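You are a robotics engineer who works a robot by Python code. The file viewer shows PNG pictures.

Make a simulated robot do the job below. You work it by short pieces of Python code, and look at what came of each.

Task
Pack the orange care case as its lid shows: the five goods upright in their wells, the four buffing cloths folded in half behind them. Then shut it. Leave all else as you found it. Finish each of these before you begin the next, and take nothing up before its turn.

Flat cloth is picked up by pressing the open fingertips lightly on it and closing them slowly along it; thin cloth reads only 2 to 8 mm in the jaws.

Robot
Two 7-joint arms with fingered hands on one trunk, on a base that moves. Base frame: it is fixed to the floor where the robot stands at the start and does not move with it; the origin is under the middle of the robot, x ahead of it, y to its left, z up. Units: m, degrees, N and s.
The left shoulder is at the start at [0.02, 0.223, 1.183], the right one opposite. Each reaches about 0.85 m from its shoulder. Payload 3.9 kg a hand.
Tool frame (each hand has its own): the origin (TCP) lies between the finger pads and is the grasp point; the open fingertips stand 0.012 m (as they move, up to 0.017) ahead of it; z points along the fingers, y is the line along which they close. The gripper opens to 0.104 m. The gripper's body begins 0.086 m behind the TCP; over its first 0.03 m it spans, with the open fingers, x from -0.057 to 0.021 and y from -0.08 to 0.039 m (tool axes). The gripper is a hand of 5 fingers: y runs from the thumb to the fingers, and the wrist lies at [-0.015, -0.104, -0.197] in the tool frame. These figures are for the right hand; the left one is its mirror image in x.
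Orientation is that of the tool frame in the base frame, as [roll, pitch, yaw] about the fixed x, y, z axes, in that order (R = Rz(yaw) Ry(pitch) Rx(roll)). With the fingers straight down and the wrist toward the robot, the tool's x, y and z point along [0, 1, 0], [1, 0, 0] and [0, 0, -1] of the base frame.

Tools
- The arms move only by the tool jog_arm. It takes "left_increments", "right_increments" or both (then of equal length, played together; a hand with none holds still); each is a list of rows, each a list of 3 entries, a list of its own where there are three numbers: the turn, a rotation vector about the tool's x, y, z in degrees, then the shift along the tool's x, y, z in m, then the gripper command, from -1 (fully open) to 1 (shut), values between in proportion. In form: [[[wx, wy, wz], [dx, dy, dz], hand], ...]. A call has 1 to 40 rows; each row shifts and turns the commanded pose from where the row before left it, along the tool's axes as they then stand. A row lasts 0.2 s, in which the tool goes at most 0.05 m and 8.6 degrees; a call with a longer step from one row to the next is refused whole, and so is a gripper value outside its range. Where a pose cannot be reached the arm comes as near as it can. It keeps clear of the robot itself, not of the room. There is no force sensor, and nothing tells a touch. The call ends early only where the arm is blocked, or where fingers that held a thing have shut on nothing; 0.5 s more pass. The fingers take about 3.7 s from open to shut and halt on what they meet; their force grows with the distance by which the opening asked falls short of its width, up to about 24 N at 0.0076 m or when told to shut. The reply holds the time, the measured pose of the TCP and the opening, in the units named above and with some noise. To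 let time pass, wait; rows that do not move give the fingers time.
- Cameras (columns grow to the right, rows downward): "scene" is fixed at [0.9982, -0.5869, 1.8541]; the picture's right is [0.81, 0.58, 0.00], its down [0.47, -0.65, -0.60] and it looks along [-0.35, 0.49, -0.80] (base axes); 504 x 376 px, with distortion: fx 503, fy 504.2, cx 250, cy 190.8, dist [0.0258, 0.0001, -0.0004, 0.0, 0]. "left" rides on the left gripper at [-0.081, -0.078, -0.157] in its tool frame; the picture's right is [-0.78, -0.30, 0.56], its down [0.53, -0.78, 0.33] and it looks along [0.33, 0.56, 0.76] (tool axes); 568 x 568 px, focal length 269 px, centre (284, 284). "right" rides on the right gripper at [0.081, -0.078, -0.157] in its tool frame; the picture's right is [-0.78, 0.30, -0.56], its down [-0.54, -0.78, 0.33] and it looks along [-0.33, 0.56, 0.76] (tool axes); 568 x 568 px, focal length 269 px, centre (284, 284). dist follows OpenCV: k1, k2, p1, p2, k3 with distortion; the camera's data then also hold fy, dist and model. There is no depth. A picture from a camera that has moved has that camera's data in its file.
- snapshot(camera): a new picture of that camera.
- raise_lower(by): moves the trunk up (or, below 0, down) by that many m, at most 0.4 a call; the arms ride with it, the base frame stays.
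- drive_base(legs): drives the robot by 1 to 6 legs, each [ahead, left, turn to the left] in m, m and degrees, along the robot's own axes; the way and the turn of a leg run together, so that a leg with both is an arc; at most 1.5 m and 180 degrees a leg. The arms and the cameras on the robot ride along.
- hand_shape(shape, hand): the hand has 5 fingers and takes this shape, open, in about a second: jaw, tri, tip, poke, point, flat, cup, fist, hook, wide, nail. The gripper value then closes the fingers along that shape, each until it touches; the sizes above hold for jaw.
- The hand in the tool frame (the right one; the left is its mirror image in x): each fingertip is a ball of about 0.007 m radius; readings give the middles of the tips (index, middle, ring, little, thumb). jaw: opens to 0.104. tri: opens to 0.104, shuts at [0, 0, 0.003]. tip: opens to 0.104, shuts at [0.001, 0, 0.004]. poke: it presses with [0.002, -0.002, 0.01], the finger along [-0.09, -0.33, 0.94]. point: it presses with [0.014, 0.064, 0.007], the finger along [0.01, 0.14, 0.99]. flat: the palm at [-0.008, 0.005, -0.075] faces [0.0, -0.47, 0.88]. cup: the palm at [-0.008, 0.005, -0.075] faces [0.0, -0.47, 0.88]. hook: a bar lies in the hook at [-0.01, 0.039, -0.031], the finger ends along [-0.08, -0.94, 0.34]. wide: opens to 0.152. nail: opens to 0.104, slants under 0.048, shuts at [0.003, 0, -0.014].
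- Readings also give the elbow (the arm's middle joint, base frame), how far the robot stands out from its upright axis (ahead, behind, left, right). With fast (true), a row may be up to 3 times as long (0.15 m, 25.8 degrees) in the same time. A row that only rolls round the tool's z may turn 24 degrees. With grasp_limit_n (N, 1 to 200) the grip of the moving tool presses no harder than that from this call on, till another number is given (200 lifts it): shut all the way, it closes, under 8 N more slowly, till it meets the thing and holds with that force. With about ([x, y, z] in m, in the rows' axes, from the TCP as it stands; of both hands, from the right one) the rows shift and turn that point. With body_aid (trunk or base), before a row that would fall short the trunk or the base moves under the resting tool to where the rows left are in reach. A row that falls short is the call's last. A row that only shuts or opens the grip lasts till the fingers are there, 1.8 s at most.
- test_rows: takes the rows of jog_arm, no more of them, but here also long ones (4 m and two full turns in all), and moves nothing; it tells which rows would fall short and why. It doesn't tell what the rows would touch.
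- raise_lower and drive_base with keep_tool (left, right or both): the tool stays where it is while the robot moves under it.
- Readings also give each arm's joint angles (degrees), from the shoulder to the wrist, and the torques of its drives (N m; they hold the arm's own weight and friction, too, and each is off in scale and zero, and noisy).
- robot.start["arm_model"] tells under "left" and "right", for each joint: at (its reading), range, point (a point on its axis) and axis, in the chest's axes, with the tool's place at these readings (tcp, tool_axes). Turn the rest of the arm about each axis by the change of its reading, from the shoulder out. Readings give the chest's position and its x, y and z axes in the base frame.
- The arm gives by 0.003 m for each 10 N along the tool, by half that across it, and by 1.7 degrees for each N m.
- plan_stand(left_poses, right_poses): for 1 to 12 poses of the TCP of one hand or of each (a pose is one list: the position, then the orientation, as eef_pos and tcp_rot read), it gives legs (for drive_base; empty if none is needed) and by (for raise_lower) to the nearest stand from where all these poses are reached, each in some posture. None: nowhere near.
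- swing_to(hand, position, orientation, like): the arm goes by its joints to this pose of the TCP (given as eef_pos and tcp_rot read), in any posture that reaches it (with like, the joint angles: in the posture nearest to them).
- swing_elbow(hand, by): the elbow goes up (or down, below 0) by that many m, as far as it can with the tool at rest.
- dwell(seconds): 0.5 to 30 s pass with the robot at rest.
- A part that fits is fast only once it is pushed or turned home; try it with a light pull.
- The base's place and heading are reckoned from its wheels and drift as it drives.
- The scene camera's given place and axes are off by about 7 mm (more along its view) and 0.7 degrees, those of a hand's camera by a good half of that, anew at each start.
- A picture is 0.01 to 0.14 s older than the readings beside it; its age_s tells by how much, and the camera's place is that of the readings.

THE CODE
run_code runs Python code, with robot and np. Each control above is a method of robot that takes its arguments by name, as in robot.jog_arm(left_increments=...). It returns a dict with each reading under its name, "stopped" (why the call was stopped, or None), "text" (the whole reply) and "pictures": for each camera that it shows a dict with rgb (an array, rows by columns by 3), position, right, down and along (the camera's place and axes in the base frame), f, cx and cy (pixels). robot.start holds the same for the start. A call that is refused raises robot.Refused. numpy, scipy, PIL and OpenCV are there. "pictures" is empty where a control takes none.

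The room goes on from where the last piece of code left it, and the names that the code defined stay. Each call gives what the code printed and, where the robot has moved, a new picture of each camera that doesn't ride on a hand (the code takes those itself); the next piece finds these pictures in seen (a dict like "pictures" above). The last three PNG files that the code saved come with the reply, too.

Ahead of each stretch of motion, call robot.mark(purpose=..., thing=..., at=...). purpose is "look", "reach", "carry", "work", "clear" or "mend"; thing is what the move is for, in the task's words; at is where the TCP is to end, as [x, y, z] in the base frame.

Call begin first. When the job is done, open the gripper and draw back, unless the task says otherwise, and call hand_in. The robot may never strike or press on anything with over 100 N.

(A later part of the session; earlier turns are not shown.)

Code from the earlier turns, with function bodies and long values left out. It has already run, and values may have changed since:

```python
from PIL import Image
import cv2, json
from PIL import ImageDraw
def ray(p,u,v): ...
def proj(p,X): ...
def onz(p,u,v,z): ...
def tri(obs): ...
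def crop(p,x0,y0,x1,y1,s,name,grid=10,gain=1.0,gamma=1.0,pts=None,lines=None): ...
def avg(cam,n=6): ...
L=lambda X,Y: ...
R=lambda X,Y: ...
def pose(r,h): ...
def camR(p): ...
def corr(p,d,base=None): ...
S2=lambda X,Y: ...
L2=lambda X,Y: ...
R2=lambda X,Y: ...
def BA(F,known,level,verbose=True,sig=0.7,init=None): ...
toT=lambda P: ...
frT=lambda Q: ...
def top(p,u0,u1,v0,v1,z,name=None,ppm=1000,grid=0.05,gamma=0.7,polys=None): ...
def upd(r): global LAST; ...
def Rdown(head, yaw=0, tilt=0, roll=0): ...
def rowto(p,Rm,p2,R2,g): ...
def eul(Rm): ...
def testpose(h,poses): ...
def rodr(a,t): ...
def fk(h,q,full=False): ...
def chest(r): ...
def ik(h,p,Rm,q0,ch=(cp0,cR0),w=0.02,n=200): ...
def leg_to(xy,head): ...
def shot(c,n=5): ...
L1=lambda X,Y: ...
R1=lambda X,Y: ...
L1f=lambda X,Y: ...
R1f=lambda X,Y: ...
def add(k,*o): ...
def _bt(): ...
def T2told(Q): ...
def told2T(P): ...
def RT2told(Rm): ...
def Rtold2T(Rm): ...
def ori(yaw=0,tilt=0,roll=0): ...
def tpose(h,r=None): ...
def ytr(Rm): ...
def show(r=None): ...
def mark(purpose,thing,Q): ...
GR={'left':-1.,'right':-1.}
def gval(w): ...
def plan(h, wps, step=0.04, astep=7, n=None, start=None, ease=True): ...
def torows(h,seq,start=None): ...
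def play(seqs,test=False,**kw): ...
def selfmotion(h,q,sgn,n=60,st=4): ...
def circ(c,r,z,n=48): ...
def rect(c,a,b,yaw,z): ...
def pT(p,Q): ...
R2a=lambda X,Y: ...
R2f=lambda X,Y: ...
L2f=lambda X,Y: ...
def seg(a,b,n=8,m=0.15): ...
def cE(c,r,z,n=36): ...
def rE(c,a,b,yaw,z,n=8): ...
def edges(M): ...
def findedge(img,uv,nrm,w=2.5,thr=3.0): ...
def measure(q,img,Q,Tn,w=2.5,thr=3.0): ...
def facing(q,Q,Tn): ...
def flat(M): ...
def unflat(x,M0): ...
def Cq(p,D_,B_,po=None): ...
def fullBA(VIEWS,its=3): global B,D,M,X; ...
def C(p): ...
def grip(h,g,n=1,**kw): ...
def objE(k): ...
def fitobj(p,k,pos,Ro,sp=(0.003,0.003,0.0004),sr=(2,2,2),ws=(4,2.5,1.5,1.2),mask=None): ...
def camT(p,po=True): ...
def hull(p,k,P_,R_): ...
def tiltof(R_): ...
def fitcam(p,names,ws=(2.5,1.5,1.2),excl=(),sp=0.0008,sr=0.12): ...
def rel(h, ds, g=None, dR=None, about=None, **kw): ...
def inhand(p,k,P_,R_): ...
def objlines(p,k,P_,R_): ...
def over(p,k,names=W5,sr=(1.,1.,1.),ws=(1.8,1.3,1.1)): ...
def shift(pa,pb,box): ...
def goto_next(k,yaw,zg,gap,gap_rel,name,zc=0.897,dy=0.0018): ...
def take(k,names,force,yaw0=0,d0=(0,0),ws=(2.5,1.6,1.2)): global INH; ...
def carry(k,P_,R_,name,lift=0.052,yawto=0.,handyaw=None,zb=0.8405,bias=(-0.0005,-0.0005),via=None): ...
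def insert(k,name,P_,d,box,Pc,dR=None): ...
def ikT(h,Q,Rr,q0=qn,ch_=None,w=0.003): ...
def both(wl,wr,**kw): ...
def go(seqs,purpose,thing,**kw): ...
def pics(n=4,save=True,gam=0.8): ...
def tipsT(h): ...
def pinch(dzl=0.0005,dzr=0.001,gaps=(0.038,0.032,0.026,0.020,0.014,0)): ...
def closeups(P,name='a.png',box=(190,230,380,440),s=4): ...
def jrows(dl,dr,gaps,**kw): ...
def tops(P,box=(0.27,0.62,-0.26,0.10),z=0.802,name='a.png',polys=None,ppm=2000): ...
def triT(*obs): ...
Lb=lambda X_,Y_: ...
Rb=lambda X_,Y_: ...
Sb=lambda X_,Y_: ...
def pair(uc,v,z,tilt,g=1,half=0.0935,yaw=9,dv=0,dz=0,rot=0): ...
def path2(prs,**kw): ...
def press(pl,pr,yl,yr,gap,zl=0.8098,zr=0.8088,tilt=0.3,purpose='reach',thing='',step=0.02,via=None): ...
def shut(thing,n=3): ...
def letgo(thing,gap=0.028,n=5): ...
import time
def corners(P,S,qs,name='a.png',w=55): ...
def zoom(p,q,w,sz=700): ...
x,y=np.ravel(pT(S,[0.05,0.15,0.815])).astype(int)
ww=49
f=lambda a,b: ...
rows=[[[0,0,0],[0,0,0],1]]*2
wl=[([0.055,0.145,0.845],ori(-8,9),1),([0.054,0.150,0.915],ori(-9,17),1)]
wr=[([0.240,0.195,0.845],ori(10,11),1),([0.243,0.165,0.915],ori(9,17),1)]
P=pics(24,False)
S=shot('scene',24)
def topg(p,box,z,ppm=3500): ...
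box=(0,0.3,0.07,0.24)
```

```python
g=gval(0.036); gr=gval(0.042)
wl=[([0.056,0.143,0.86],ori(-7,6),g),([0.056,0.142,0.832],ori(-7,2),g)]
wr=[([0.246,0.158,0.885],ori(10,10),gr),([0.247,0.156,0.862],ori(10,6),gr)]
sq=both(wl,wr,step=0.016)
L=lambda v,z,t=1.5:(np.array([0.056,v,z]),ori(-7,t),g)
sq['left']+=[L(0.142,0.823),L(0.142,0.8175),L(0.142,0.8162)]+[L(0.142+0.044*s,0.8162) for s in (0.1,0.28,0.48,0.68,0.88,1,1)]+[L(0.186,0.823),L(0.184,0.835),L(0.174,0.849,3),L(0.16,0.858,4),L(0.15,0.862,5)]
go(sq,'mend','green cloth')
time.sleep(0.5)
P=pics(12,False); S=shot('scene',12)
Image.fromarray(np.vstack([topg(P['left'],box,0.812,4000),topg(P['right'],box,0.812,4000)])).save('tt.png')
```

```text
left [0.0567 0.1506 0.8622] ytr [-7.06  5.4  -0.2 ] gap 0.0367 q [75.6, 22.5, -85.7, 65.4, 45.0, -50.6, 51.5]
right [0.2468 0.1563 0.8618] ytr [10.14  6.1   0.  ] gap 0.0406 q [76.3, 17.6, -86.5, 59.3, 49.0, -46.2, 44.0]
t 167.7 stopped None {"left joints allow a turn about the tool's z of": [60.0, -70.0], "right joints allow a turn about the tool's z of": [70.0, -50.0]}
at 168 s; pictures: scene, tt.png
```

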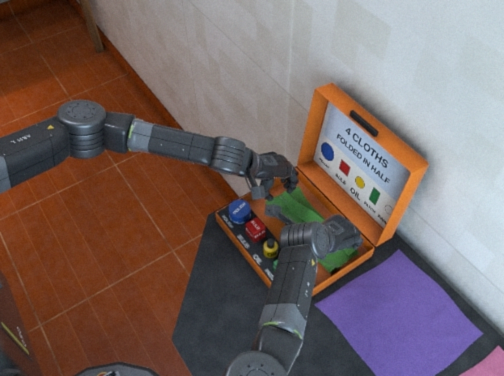

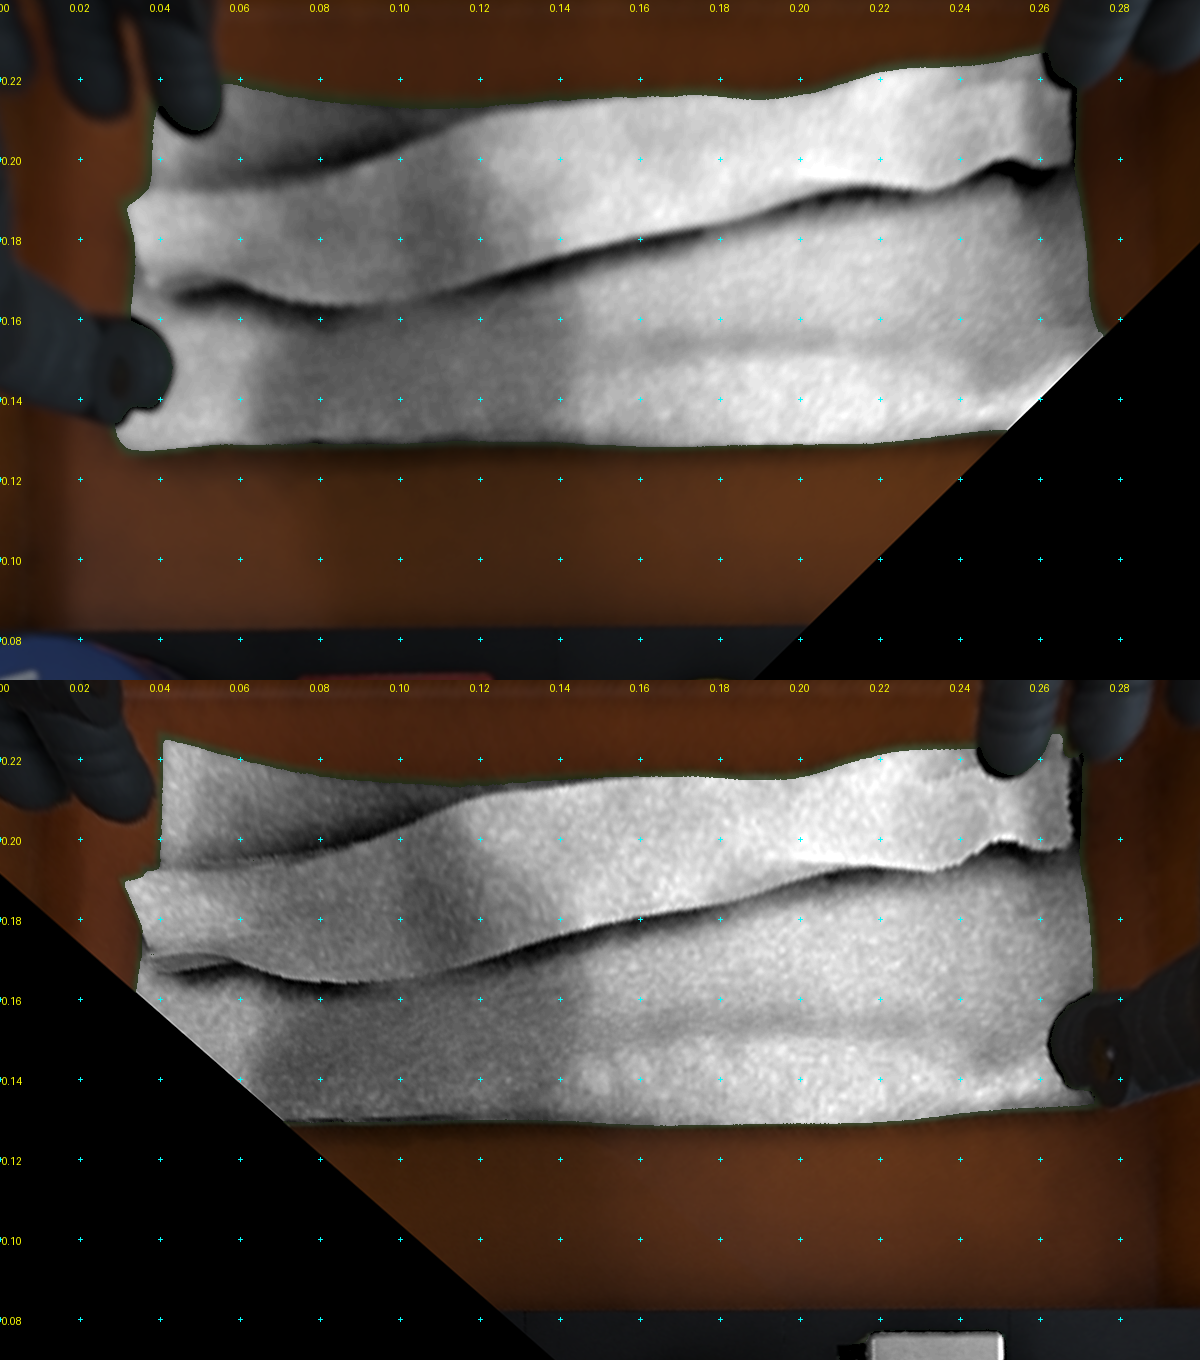

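```python
gl=gval(0.029); gr=gval(0.040)
wl=[([0.057,0.1395,0.832],ori(-8,1.5),gl)]; wr=[([0.241,0.147,0.832],ori(9,1.5),gr)]
sq=both(wl,wr,step=0.014)
for h,p_,y,z,g in [('left',(0.057,0.1395),-8,0.8138,gl),('right',(0.241,0.147),9,0.8128,gr)]:
    sq[h]+=[(np.array([*p_,zz]),ori(y,1.0),g) for zz in (0.824,0.819,0.816,z)]
r=go(sq,'mend','green cloth'); print(r['left_joint torques'],r['right_joint torques'],sep='\n'); print(tipsT('left')[[0,1,2,4]],tipsT('right')[[0,1,2,4]])
mark('mend','green cloth',tpose('right')[0]); rows=[[[0,0,0],[0,0,0],1]]*2
r=upd(robot.jog_arm(left_increments=rows,right_increments=rows)); GR['left']=GR['right']=1.; show()
P=pics(8,False); S=shot('scene',8)
Image.fromarray(np.vstack([topg(P['left'],box,0.812,4000),topg(P['right'],box,0.812,4000)])).save('tt.png')
Image.fromarray(np.hstack([cv2.resize(P[h]['rgb'],(800,800),interpolation=cv2.INTER_CUBIC) for h in ['left','right']])).save('a.png')
```

```text
left [0.0571 0.1396 0.816 ] ytr [-8.16  1.    0.  ] gap 0.0294 q [72.2, 19.9, -85.8, 59.5, 48.0, -48.7, 46.5]
right [0.2413 0.1465 0.8143] ytr [8.84 1.   0.  ] gap 0.0399 q [72.9, 12.9, -86.3, 51.0, 51.7, -46.0, 40.5]
t 169.9 stopped None {"left joints allow a turn about the tool's z of": [50.0, -60.0], "right joints allow a turn about the tool's z of": [50.0, -40.0]}
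[15.6, 1.57, 5.23, 0.49, 0.03, -0.14, -0.43]
[18.48, 0.41, 5.27, -0.03, -0.31, 0.35, -0.06]
[[0.0659 0.1606 0.8132]
 [0.0495 0.1629 0.8123]
 [0.0324 0.1652 0.8161]
 [0.0536 0.1166 0.8119]] [[0.2313 0.1727 0.8101]
 [0.2486 0.1749 0.8107]
 [0.2657 0.1787 0.8136]
 [0.2456 0.1188 0.8114]]
left [0.0576 0.1396 0.8167] ytr [-8.26  0.9   0.  ] gap 0.0 q [72.3, 19.8, -85.8, 59.4, 48.2, -48.8, 46.3]
right [0.2405 0.1466 0.8154] ytr [8.94 1.   0.  ] gap 0.0 q [73.0, 12.8, -86.3, 50.9, 51.8, -46.1, 40.4]
t 172.4 stopped None {"left joints allow a turn about the tool's z of": [50.0, -60.0], "right joints allow a turn about the tool's z of": [50.0, -40.0]}
at 172 s; pictures: scene, tt.png, a.png
```

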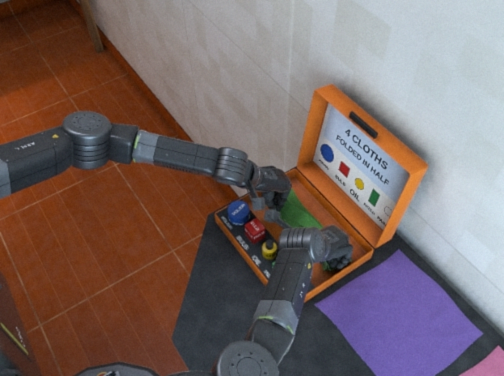

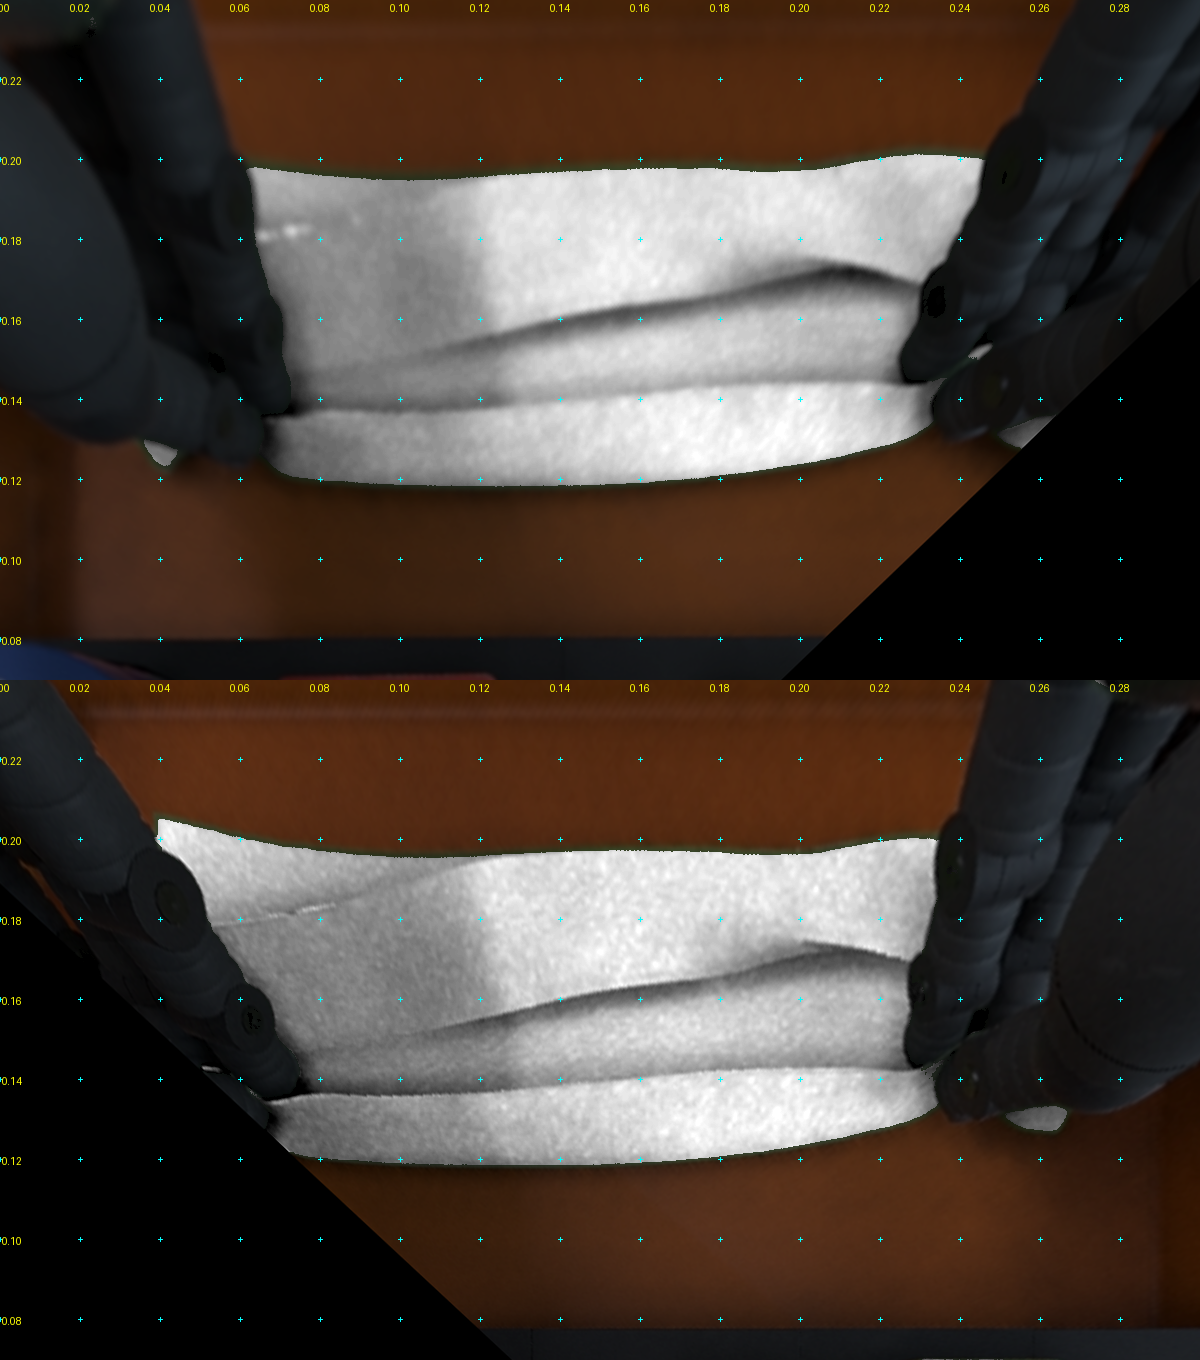

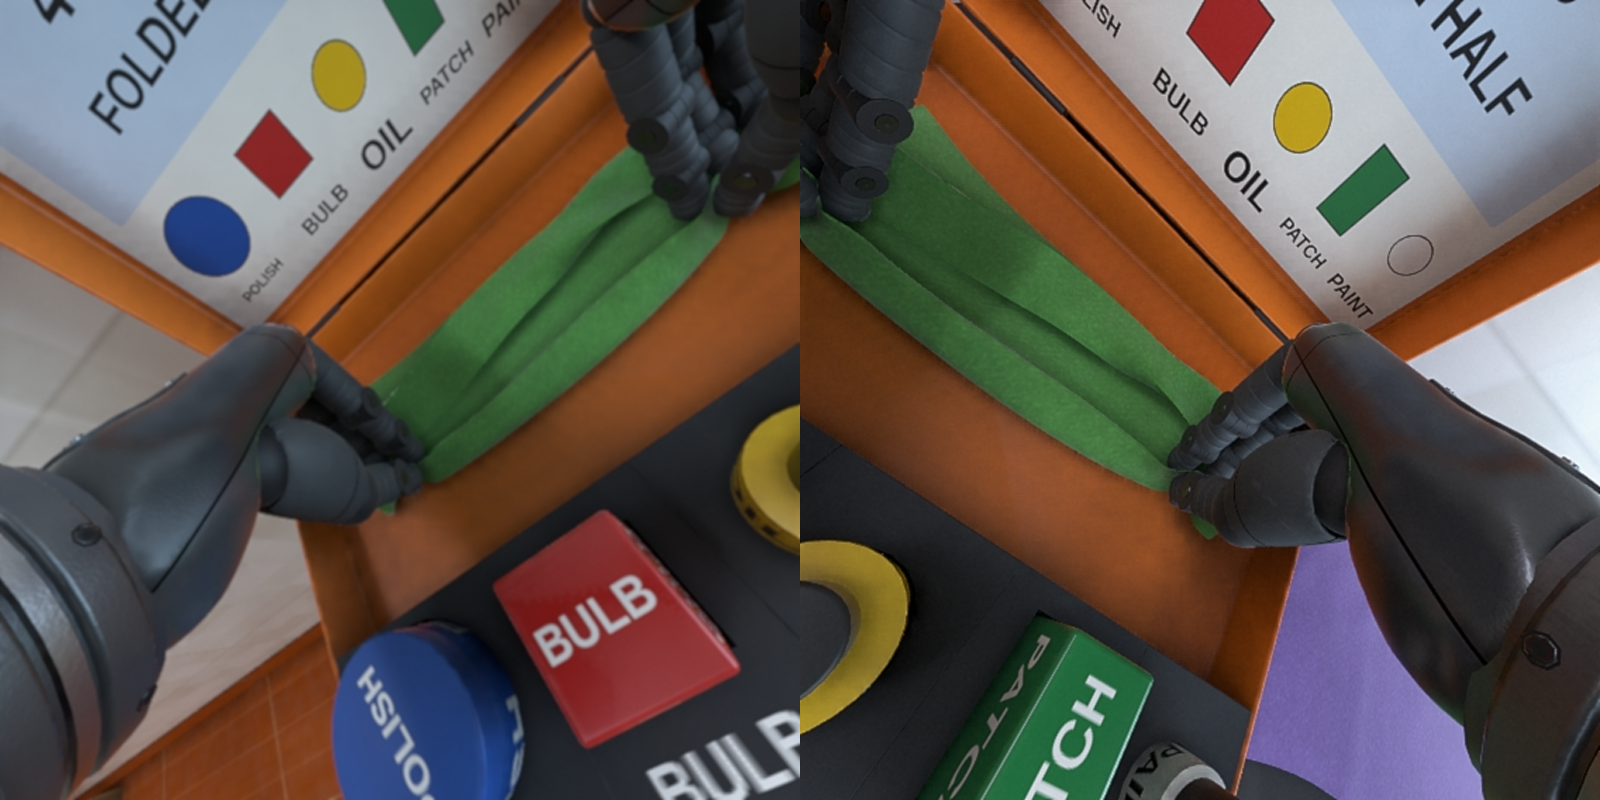

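```python
wl=[([0.057,0.1396,0.835],ori(-8,3),1),([0.0565,0.15,0.90],ori(-8.5,13),1),([0.0565,0.165,1.0],ori(-9,24),1)]
wr=[([0.241,0.1466,0.835],ori(9,3),1),([0.241,0.152,0.90],ori(9,13),1),([0.2415,0.165,1.0],ori(9,24),1)]
go(both(wl,wr,step=0.02),'mend','green cloth')
time.sleep(2.0)
P=pics(6,False); S=shot('scene',6)
Image.fromarray(np.hstack([cv2.resize(P[h]['rgb'],(800,800),interpolation=cv2.INTER_CUBIC) for h in ['left','right']])).save('tt.png')
crop(S,220,130,400,310,6,'a.png',grid=0,gamma=0.75)
```

```text
left [0.0562 0.1645 0.9973] ytr [-8.76 24.    0.  ] gap 0.0 q [81.3, 30.8, -81.8, 83.0, 30.0, -52.2, 61.9]
right [0.2415 0.1649 0.9982] ytr [ 8.84 24.    0.  ] gap 0.0 q [82.6, 25.8, -83.4, 79.1, 31.1, -50.3, 61.2]
t 175.5 stopped None {"left joints allow a turn about the tool's z of": [30.0, -110.0], "right joints allow a turn about the tool's z of": [100.0, -30.0]}
at 177 s; pictures: scene, tt.png, a.png
```

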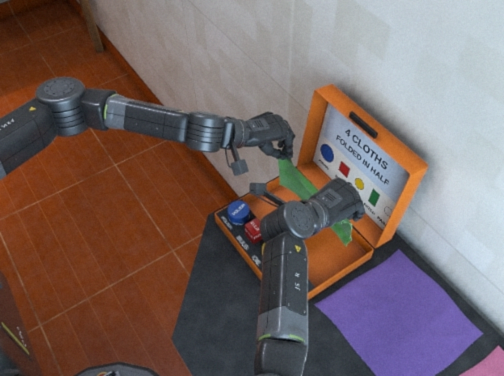

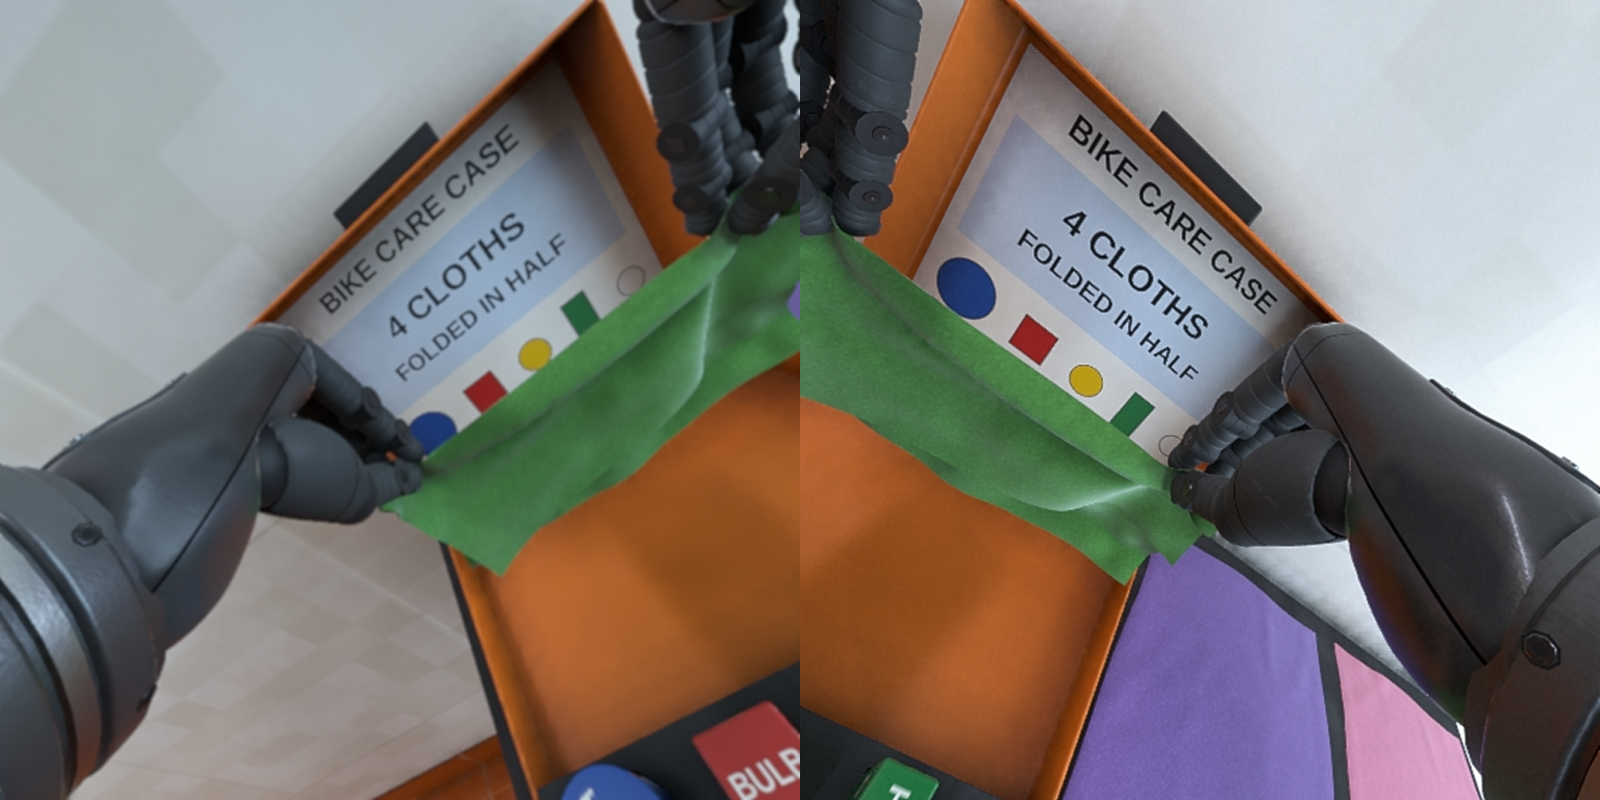

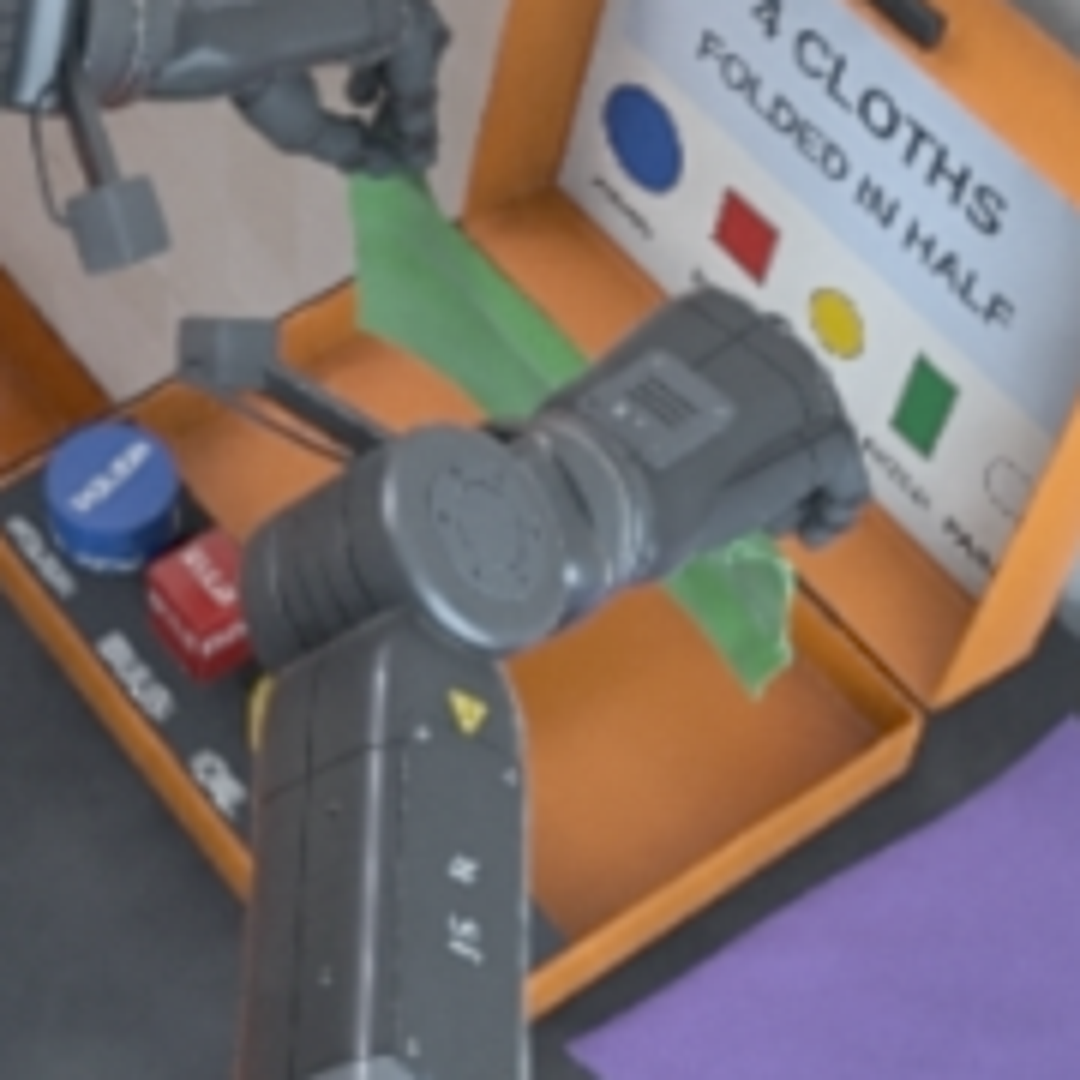

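```python
P=pics(16,False); S=shot('scene',16)
def front(p,u0,u1,z0,z1,v,ppm=4000):
    W=int(round((u1-u0)*ppm));H=int(round((z1-z0)*ppm))
    uu,zz=np.meshgrid(u0+(np.arange(W)+.5)/ppm,z1-(np.arange(H)+.5)/ppm)
    Q=frT(np.stack([uu.ravel(),np.full(uu.size,v),zz.ravel()],1)); q=C(p); m=proj(q,Q).reshape(H,W,2).astype(np.float32)
    a=cv2.remap(p['rgb'],m[...,0],m[...,1],cv2.INTER_CUBIC)
    im=Image.fromarray((255*np.clip(a/200.,0,1)**0.9).astype(np.uint8)); d=ImageDraw.Draw(im)
    for u in np.arange(np.ceil(u0/.02)*.02,u1,.02):
        d.text(((u-u0)*ppm-10,2),f'{u:.2f}',fill='yellow')
        for z in np.arange(np.ceil(z0/.02)*.02,z1,.02):
            x,y=(u-u0)*ppm,(z1-z)*ppm; d.line([x-2,y,x+2,y],fill='cyan'); d.line([x,y-2,x,y+2],fill='cyan')
    for z in np.arange(np.ceil(z0/.02)*.02,z1,.02): d.text((2,(z1-z)*ppm-5),f'{z:.2f}',fill='yellow')
    return np.array(im)
fb=(0,0.32,0.85,1.02,0.167)
Image.fromarray(np.vstack([front(P['left'],*fb),front(P['right'],*fb)])).save('tt.png')
crop(S,315,205,375,265,14,'a.png',grid=5,gamma=1.0)
crop(P['right'],170,300,320,440,7,'b.png',grid=10,gamma=0.8,gain=1.4)
```

```text
at 177 s; pictures: tt.png, a.png, b.png
```

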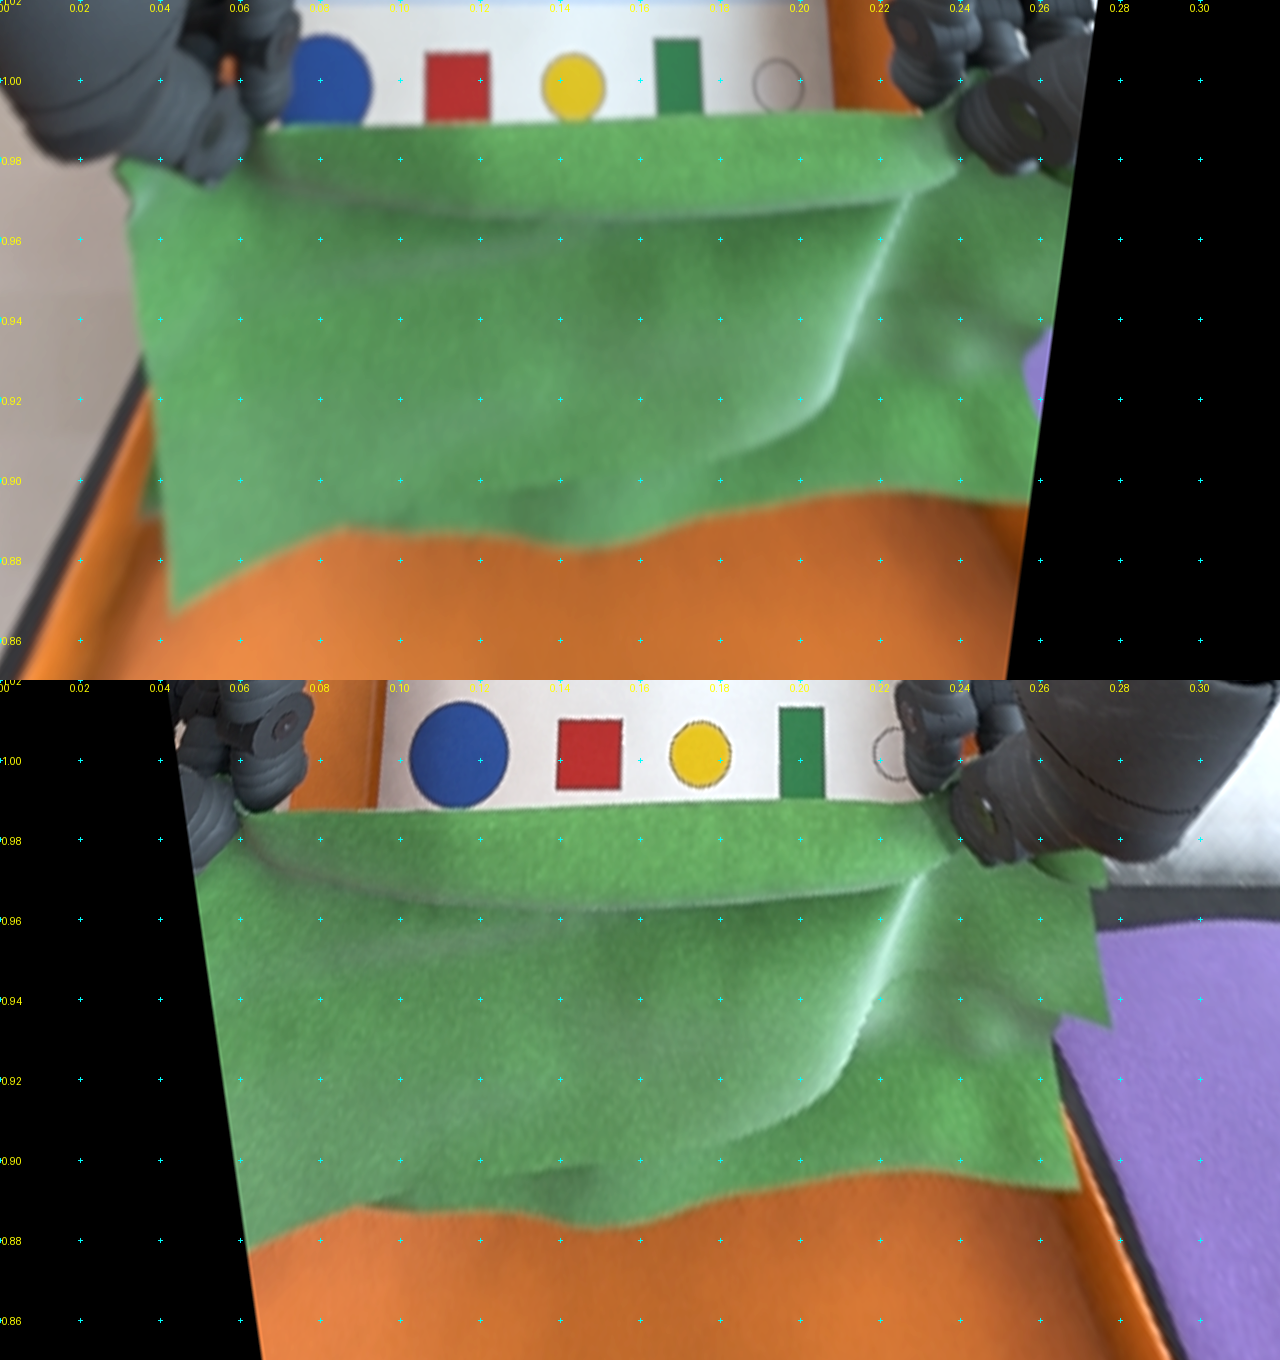

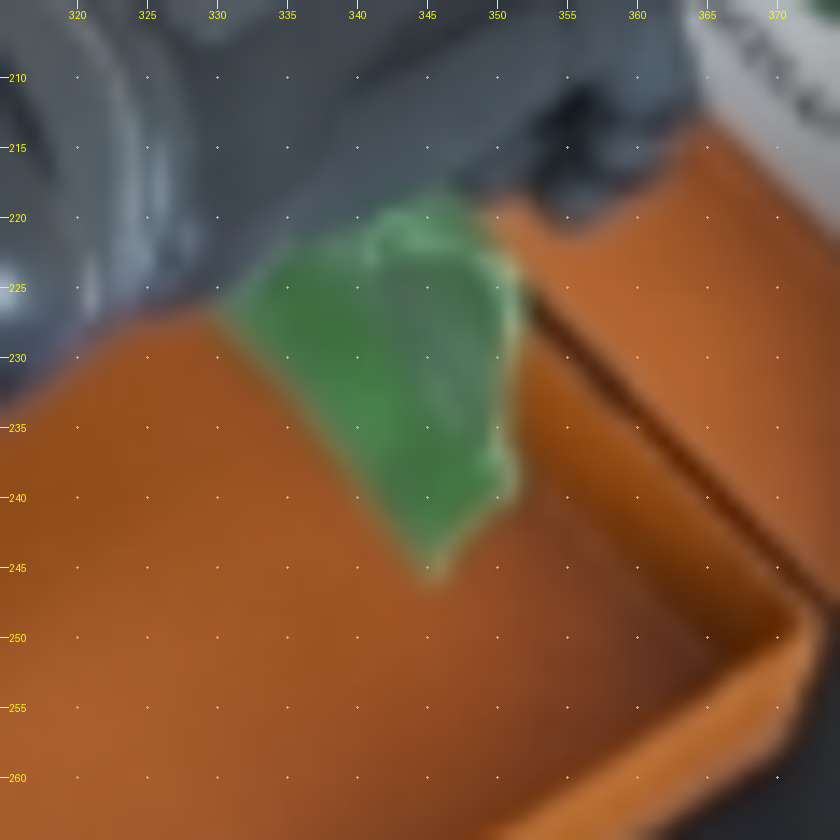

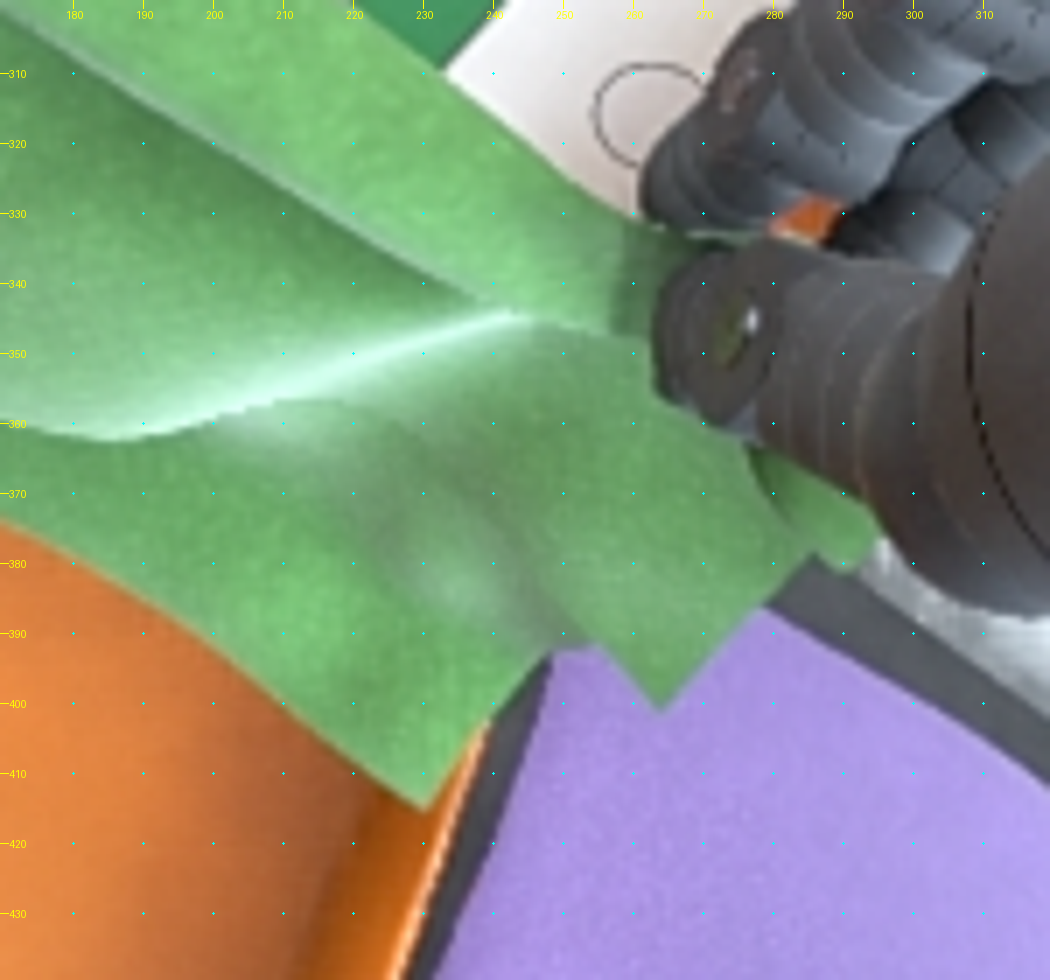

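```python
print('R short',triT((P['right'],263.7,401),(S,351,240)))
print('R long',triT((P['right'],230,415),(S,345.5,246)))
print('L long',triT((P['left'],500/800*568-.5,575/800*568-.5),(S,220+358/6-.5,130+325/6-.5)))
crop(P['left'],250,300,400,440,7,'b.png',grid=10,gamma=0.8,gain=1.4)
crop(S,265,145,325,205,14,'a.png',grid=5,gamma=1.0)
Image.fromarray(np.hstack([zoom(P['right'],[0.13,0.167,0.92],100,800),zoom(P['left'],[0.17,0.167,0.92],100,800)])).save('tt.png')
```

```text
R short (array([0.2826, 0.1742, 0.9237]), [array([-0.1,  0.4]), array([ 0.1, -0.2])])
R long (array([0.273, 0.173, 0.885]), [array([ 0.3, -0.8]), array([-0.2,  0.2])])
L long (array([0.0481, 0.1574, 0.8838]), [array([0.3, 0.2]), array([ 0.1, -0.1])])
-2 202 0.25
353 197 0.25
at 177 s; pictures: b.png, a.png, tt.png
```

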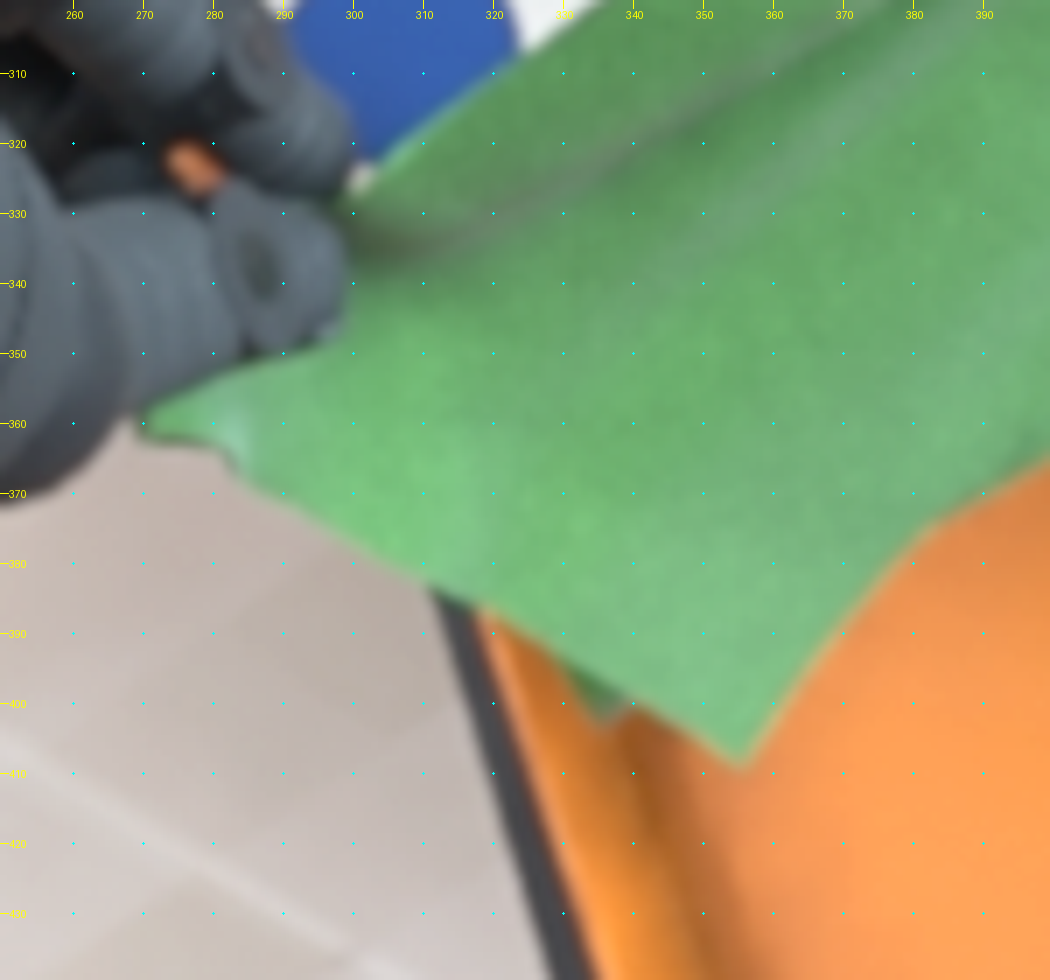

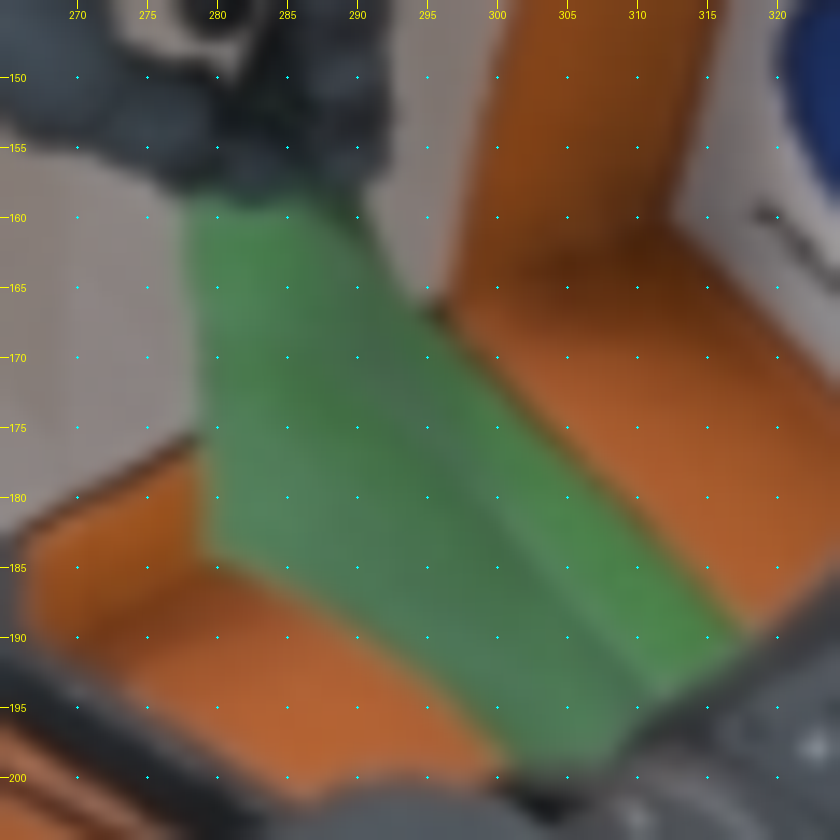

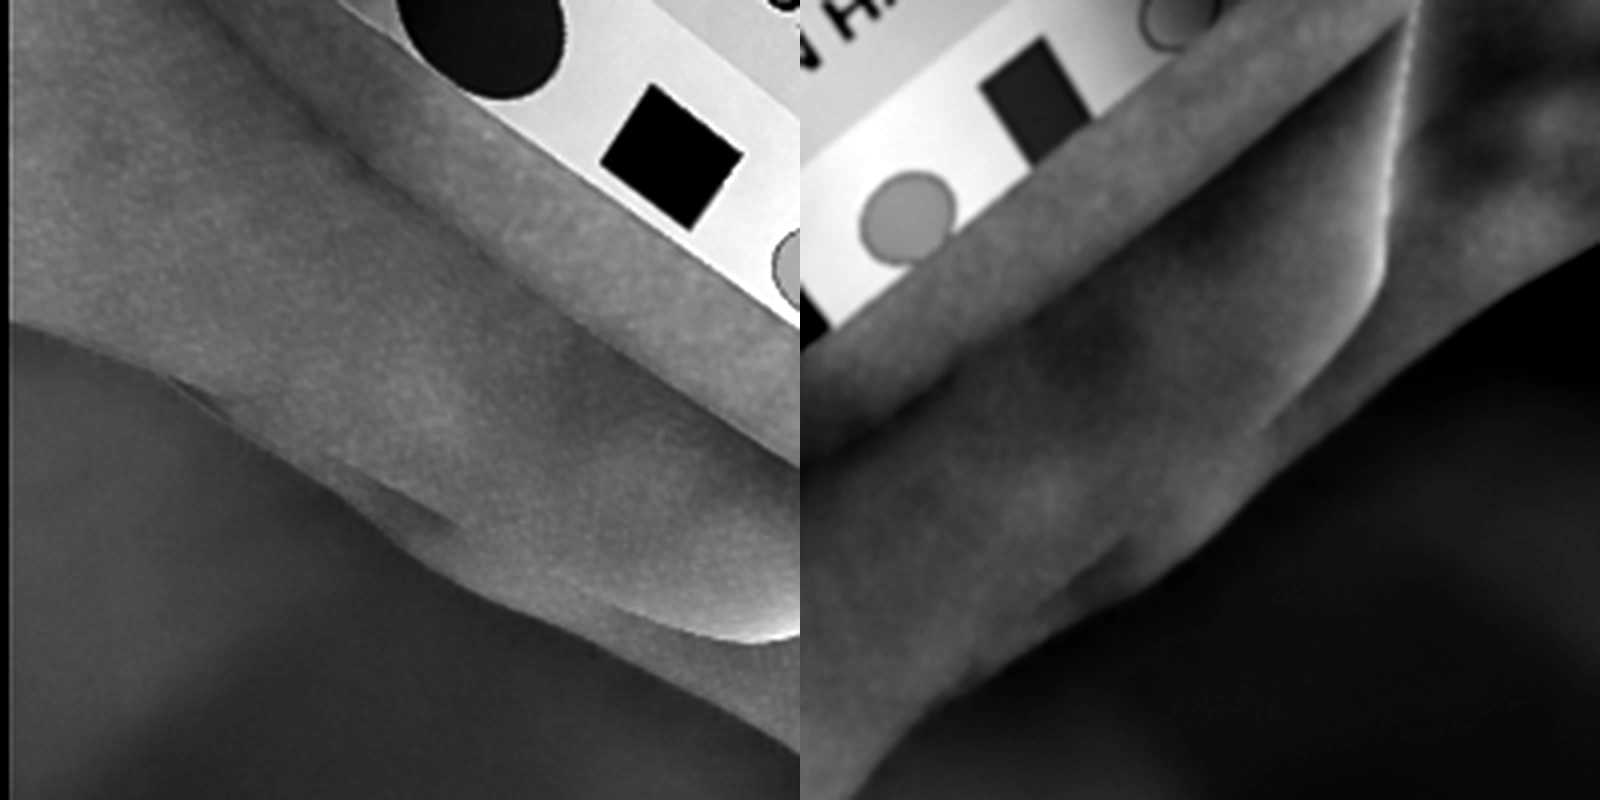

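```python
p=P['right']; q=C(p); Qh,Rh=tpose('right')
cam=toT(q['position'])
def rayT(p,u,v):
    q=C(p); d=q['along']+(u-q['cx'])/q['f']*q['right']+(v-q['cy'])/q['f']*q['down']
    return toT(q['position']), toT(q['position']+d)-toT(q['position'])
for (a,b) in [(1175,500),(1200,522),(1225,546),(1260,548),(1300,546),(1345,541),(1360,600),(1400,680),(1450,720)]:
    o,d=rayT(p,(a-800)*568/800,b*568/800); ol=Rh.T@(o-Qh); dl=Rh.T@d
    print((a,b),[(ol+dl*(x-ol[0])/dl[0]).round(3)[1:] for x in (0.0,0.01)])
```

```text
(1175, 500) [array([-0.013,  0.009]), array([-0.021, -0.012])]
(1200, 522) [array([-0.027, -0.02 ]), array([-0.033, -0.037])]
(1225, 546) [array([-0.037, -0.041]), array([-0.042, -0.055])]
(1260, 548) [array([-0.038, -0.059]), array([-0.043, -0.071])]
(1300, 546) [array([-0.038, -0.075]), array([-0.043, -0.085])]
(1345, 541) [array([-0.038, -0.09 ]), array([-0.042, -0.098])]
(1360, 600) [array([-0.051, -0.095]), array([-0.054, -0.102])]
(1400, 680) [array([-0.064, -0.104]), array([-0.065, -0.11 ])]
(1450, 720) [array([-0.068, -0.112]), array([-0.068, -0.118])]
at 177 s; pictures: none, as the robot has not moved
```

```python
UC=0.1485; HF=0.0925
pp=lambda v,z,t,g=1: pair(UC,v,z,t,g=g,half=HF)
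go(path2([pp(0.215,0.965,23),pp(0.228,0.935,22),pp(0.228,0.916,21),pp(0.205,0.888,18),pp(0.168,0.852,13),pp(0.142,0.828,9),pp(0.134,0.8205,8)],step=0.014),'mend','green cloth')
letgo('green cloth',gap=0.026)
g=gval(0.04)
go(path2([pp(0.137,0.845,8,gval(0.028)),pp(0.15,0.90,12,g),pp(0.15,0.935,14,g)],step=0.02),'clear','green cloth')
time.sleep(0.8)
P=pics(12,False); S=shot('scene',12)
box=(0,0.3,0.08,0.25)
Image.fromarray(np.vstack([topg(P['left'],box,0.81,4000),topg(P['right'],box,0.81,4000)])).save('a.png')
tops(P,(-0.03,0.33,0.03,0.28),0.81,'tt.png')
```

```text
left [0.0557 0.1342 0.8204] ytr [-9.06  8.    0.3 ] gap 0.0 q [70.7, 24.5, -87.0, 69.0, 36.1, -46.3, 57.1]
right [0.2415 0.1342 0.8199] ytr [8.84 8.3  0.1 ] gap 0.0 q [71.8, 19.4, -88.7, 64.7, 37.7, -44.3, 55.9]
t 181.6 stopped None {"left joints allow a turn about the tool's z of": [20.0, -80.0], "right joints allow a turn about the tool's z of": [70.0, -20.0]}
left [0.0546 0.1339 0.8239] ytr [-9.06  8.    0.3 ] gap 0.0255 q [71.0, 24.8, -86.9, 69.5, 36.4, -46.7, 56.9]
right [0.2415 0.1338 0.8243] ytr [8.84 8.3  0.  ] gap 0.0259 q [72.1, 19.7, -88.5, 65.4, 37.9, -44.9, 55.8]
t 183.7 stopped None {"left joints allow a turn about the tool's z of": [20.0, -80.0], "right joints allow a turn about the tool's z of": [80.0, -20.0]}
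left [0.0564 0.1497 0.9352] ytr [-8.96 13.7  -0.1 ] gap 0.0388 q [79.2, 28.4, -83.8, 77.8, 38.9, -52.8, 56.3]
right [0.2416 0.1506 0.9349] ytr [ 9.24 13.7  -0.1 ] gap 0.0385 q [80.4, 23.2, -85.4, 73.5, 40.5, -50.8, 54.7]
t 185.8 stopped None {"left joints allow a turn about the tool's z of": [80.0, -100.0], "right joints allow a turn about the tool's z of": [90.0, -80.0]}
at 186 s; pictures: scene, a.png, tt.png
```

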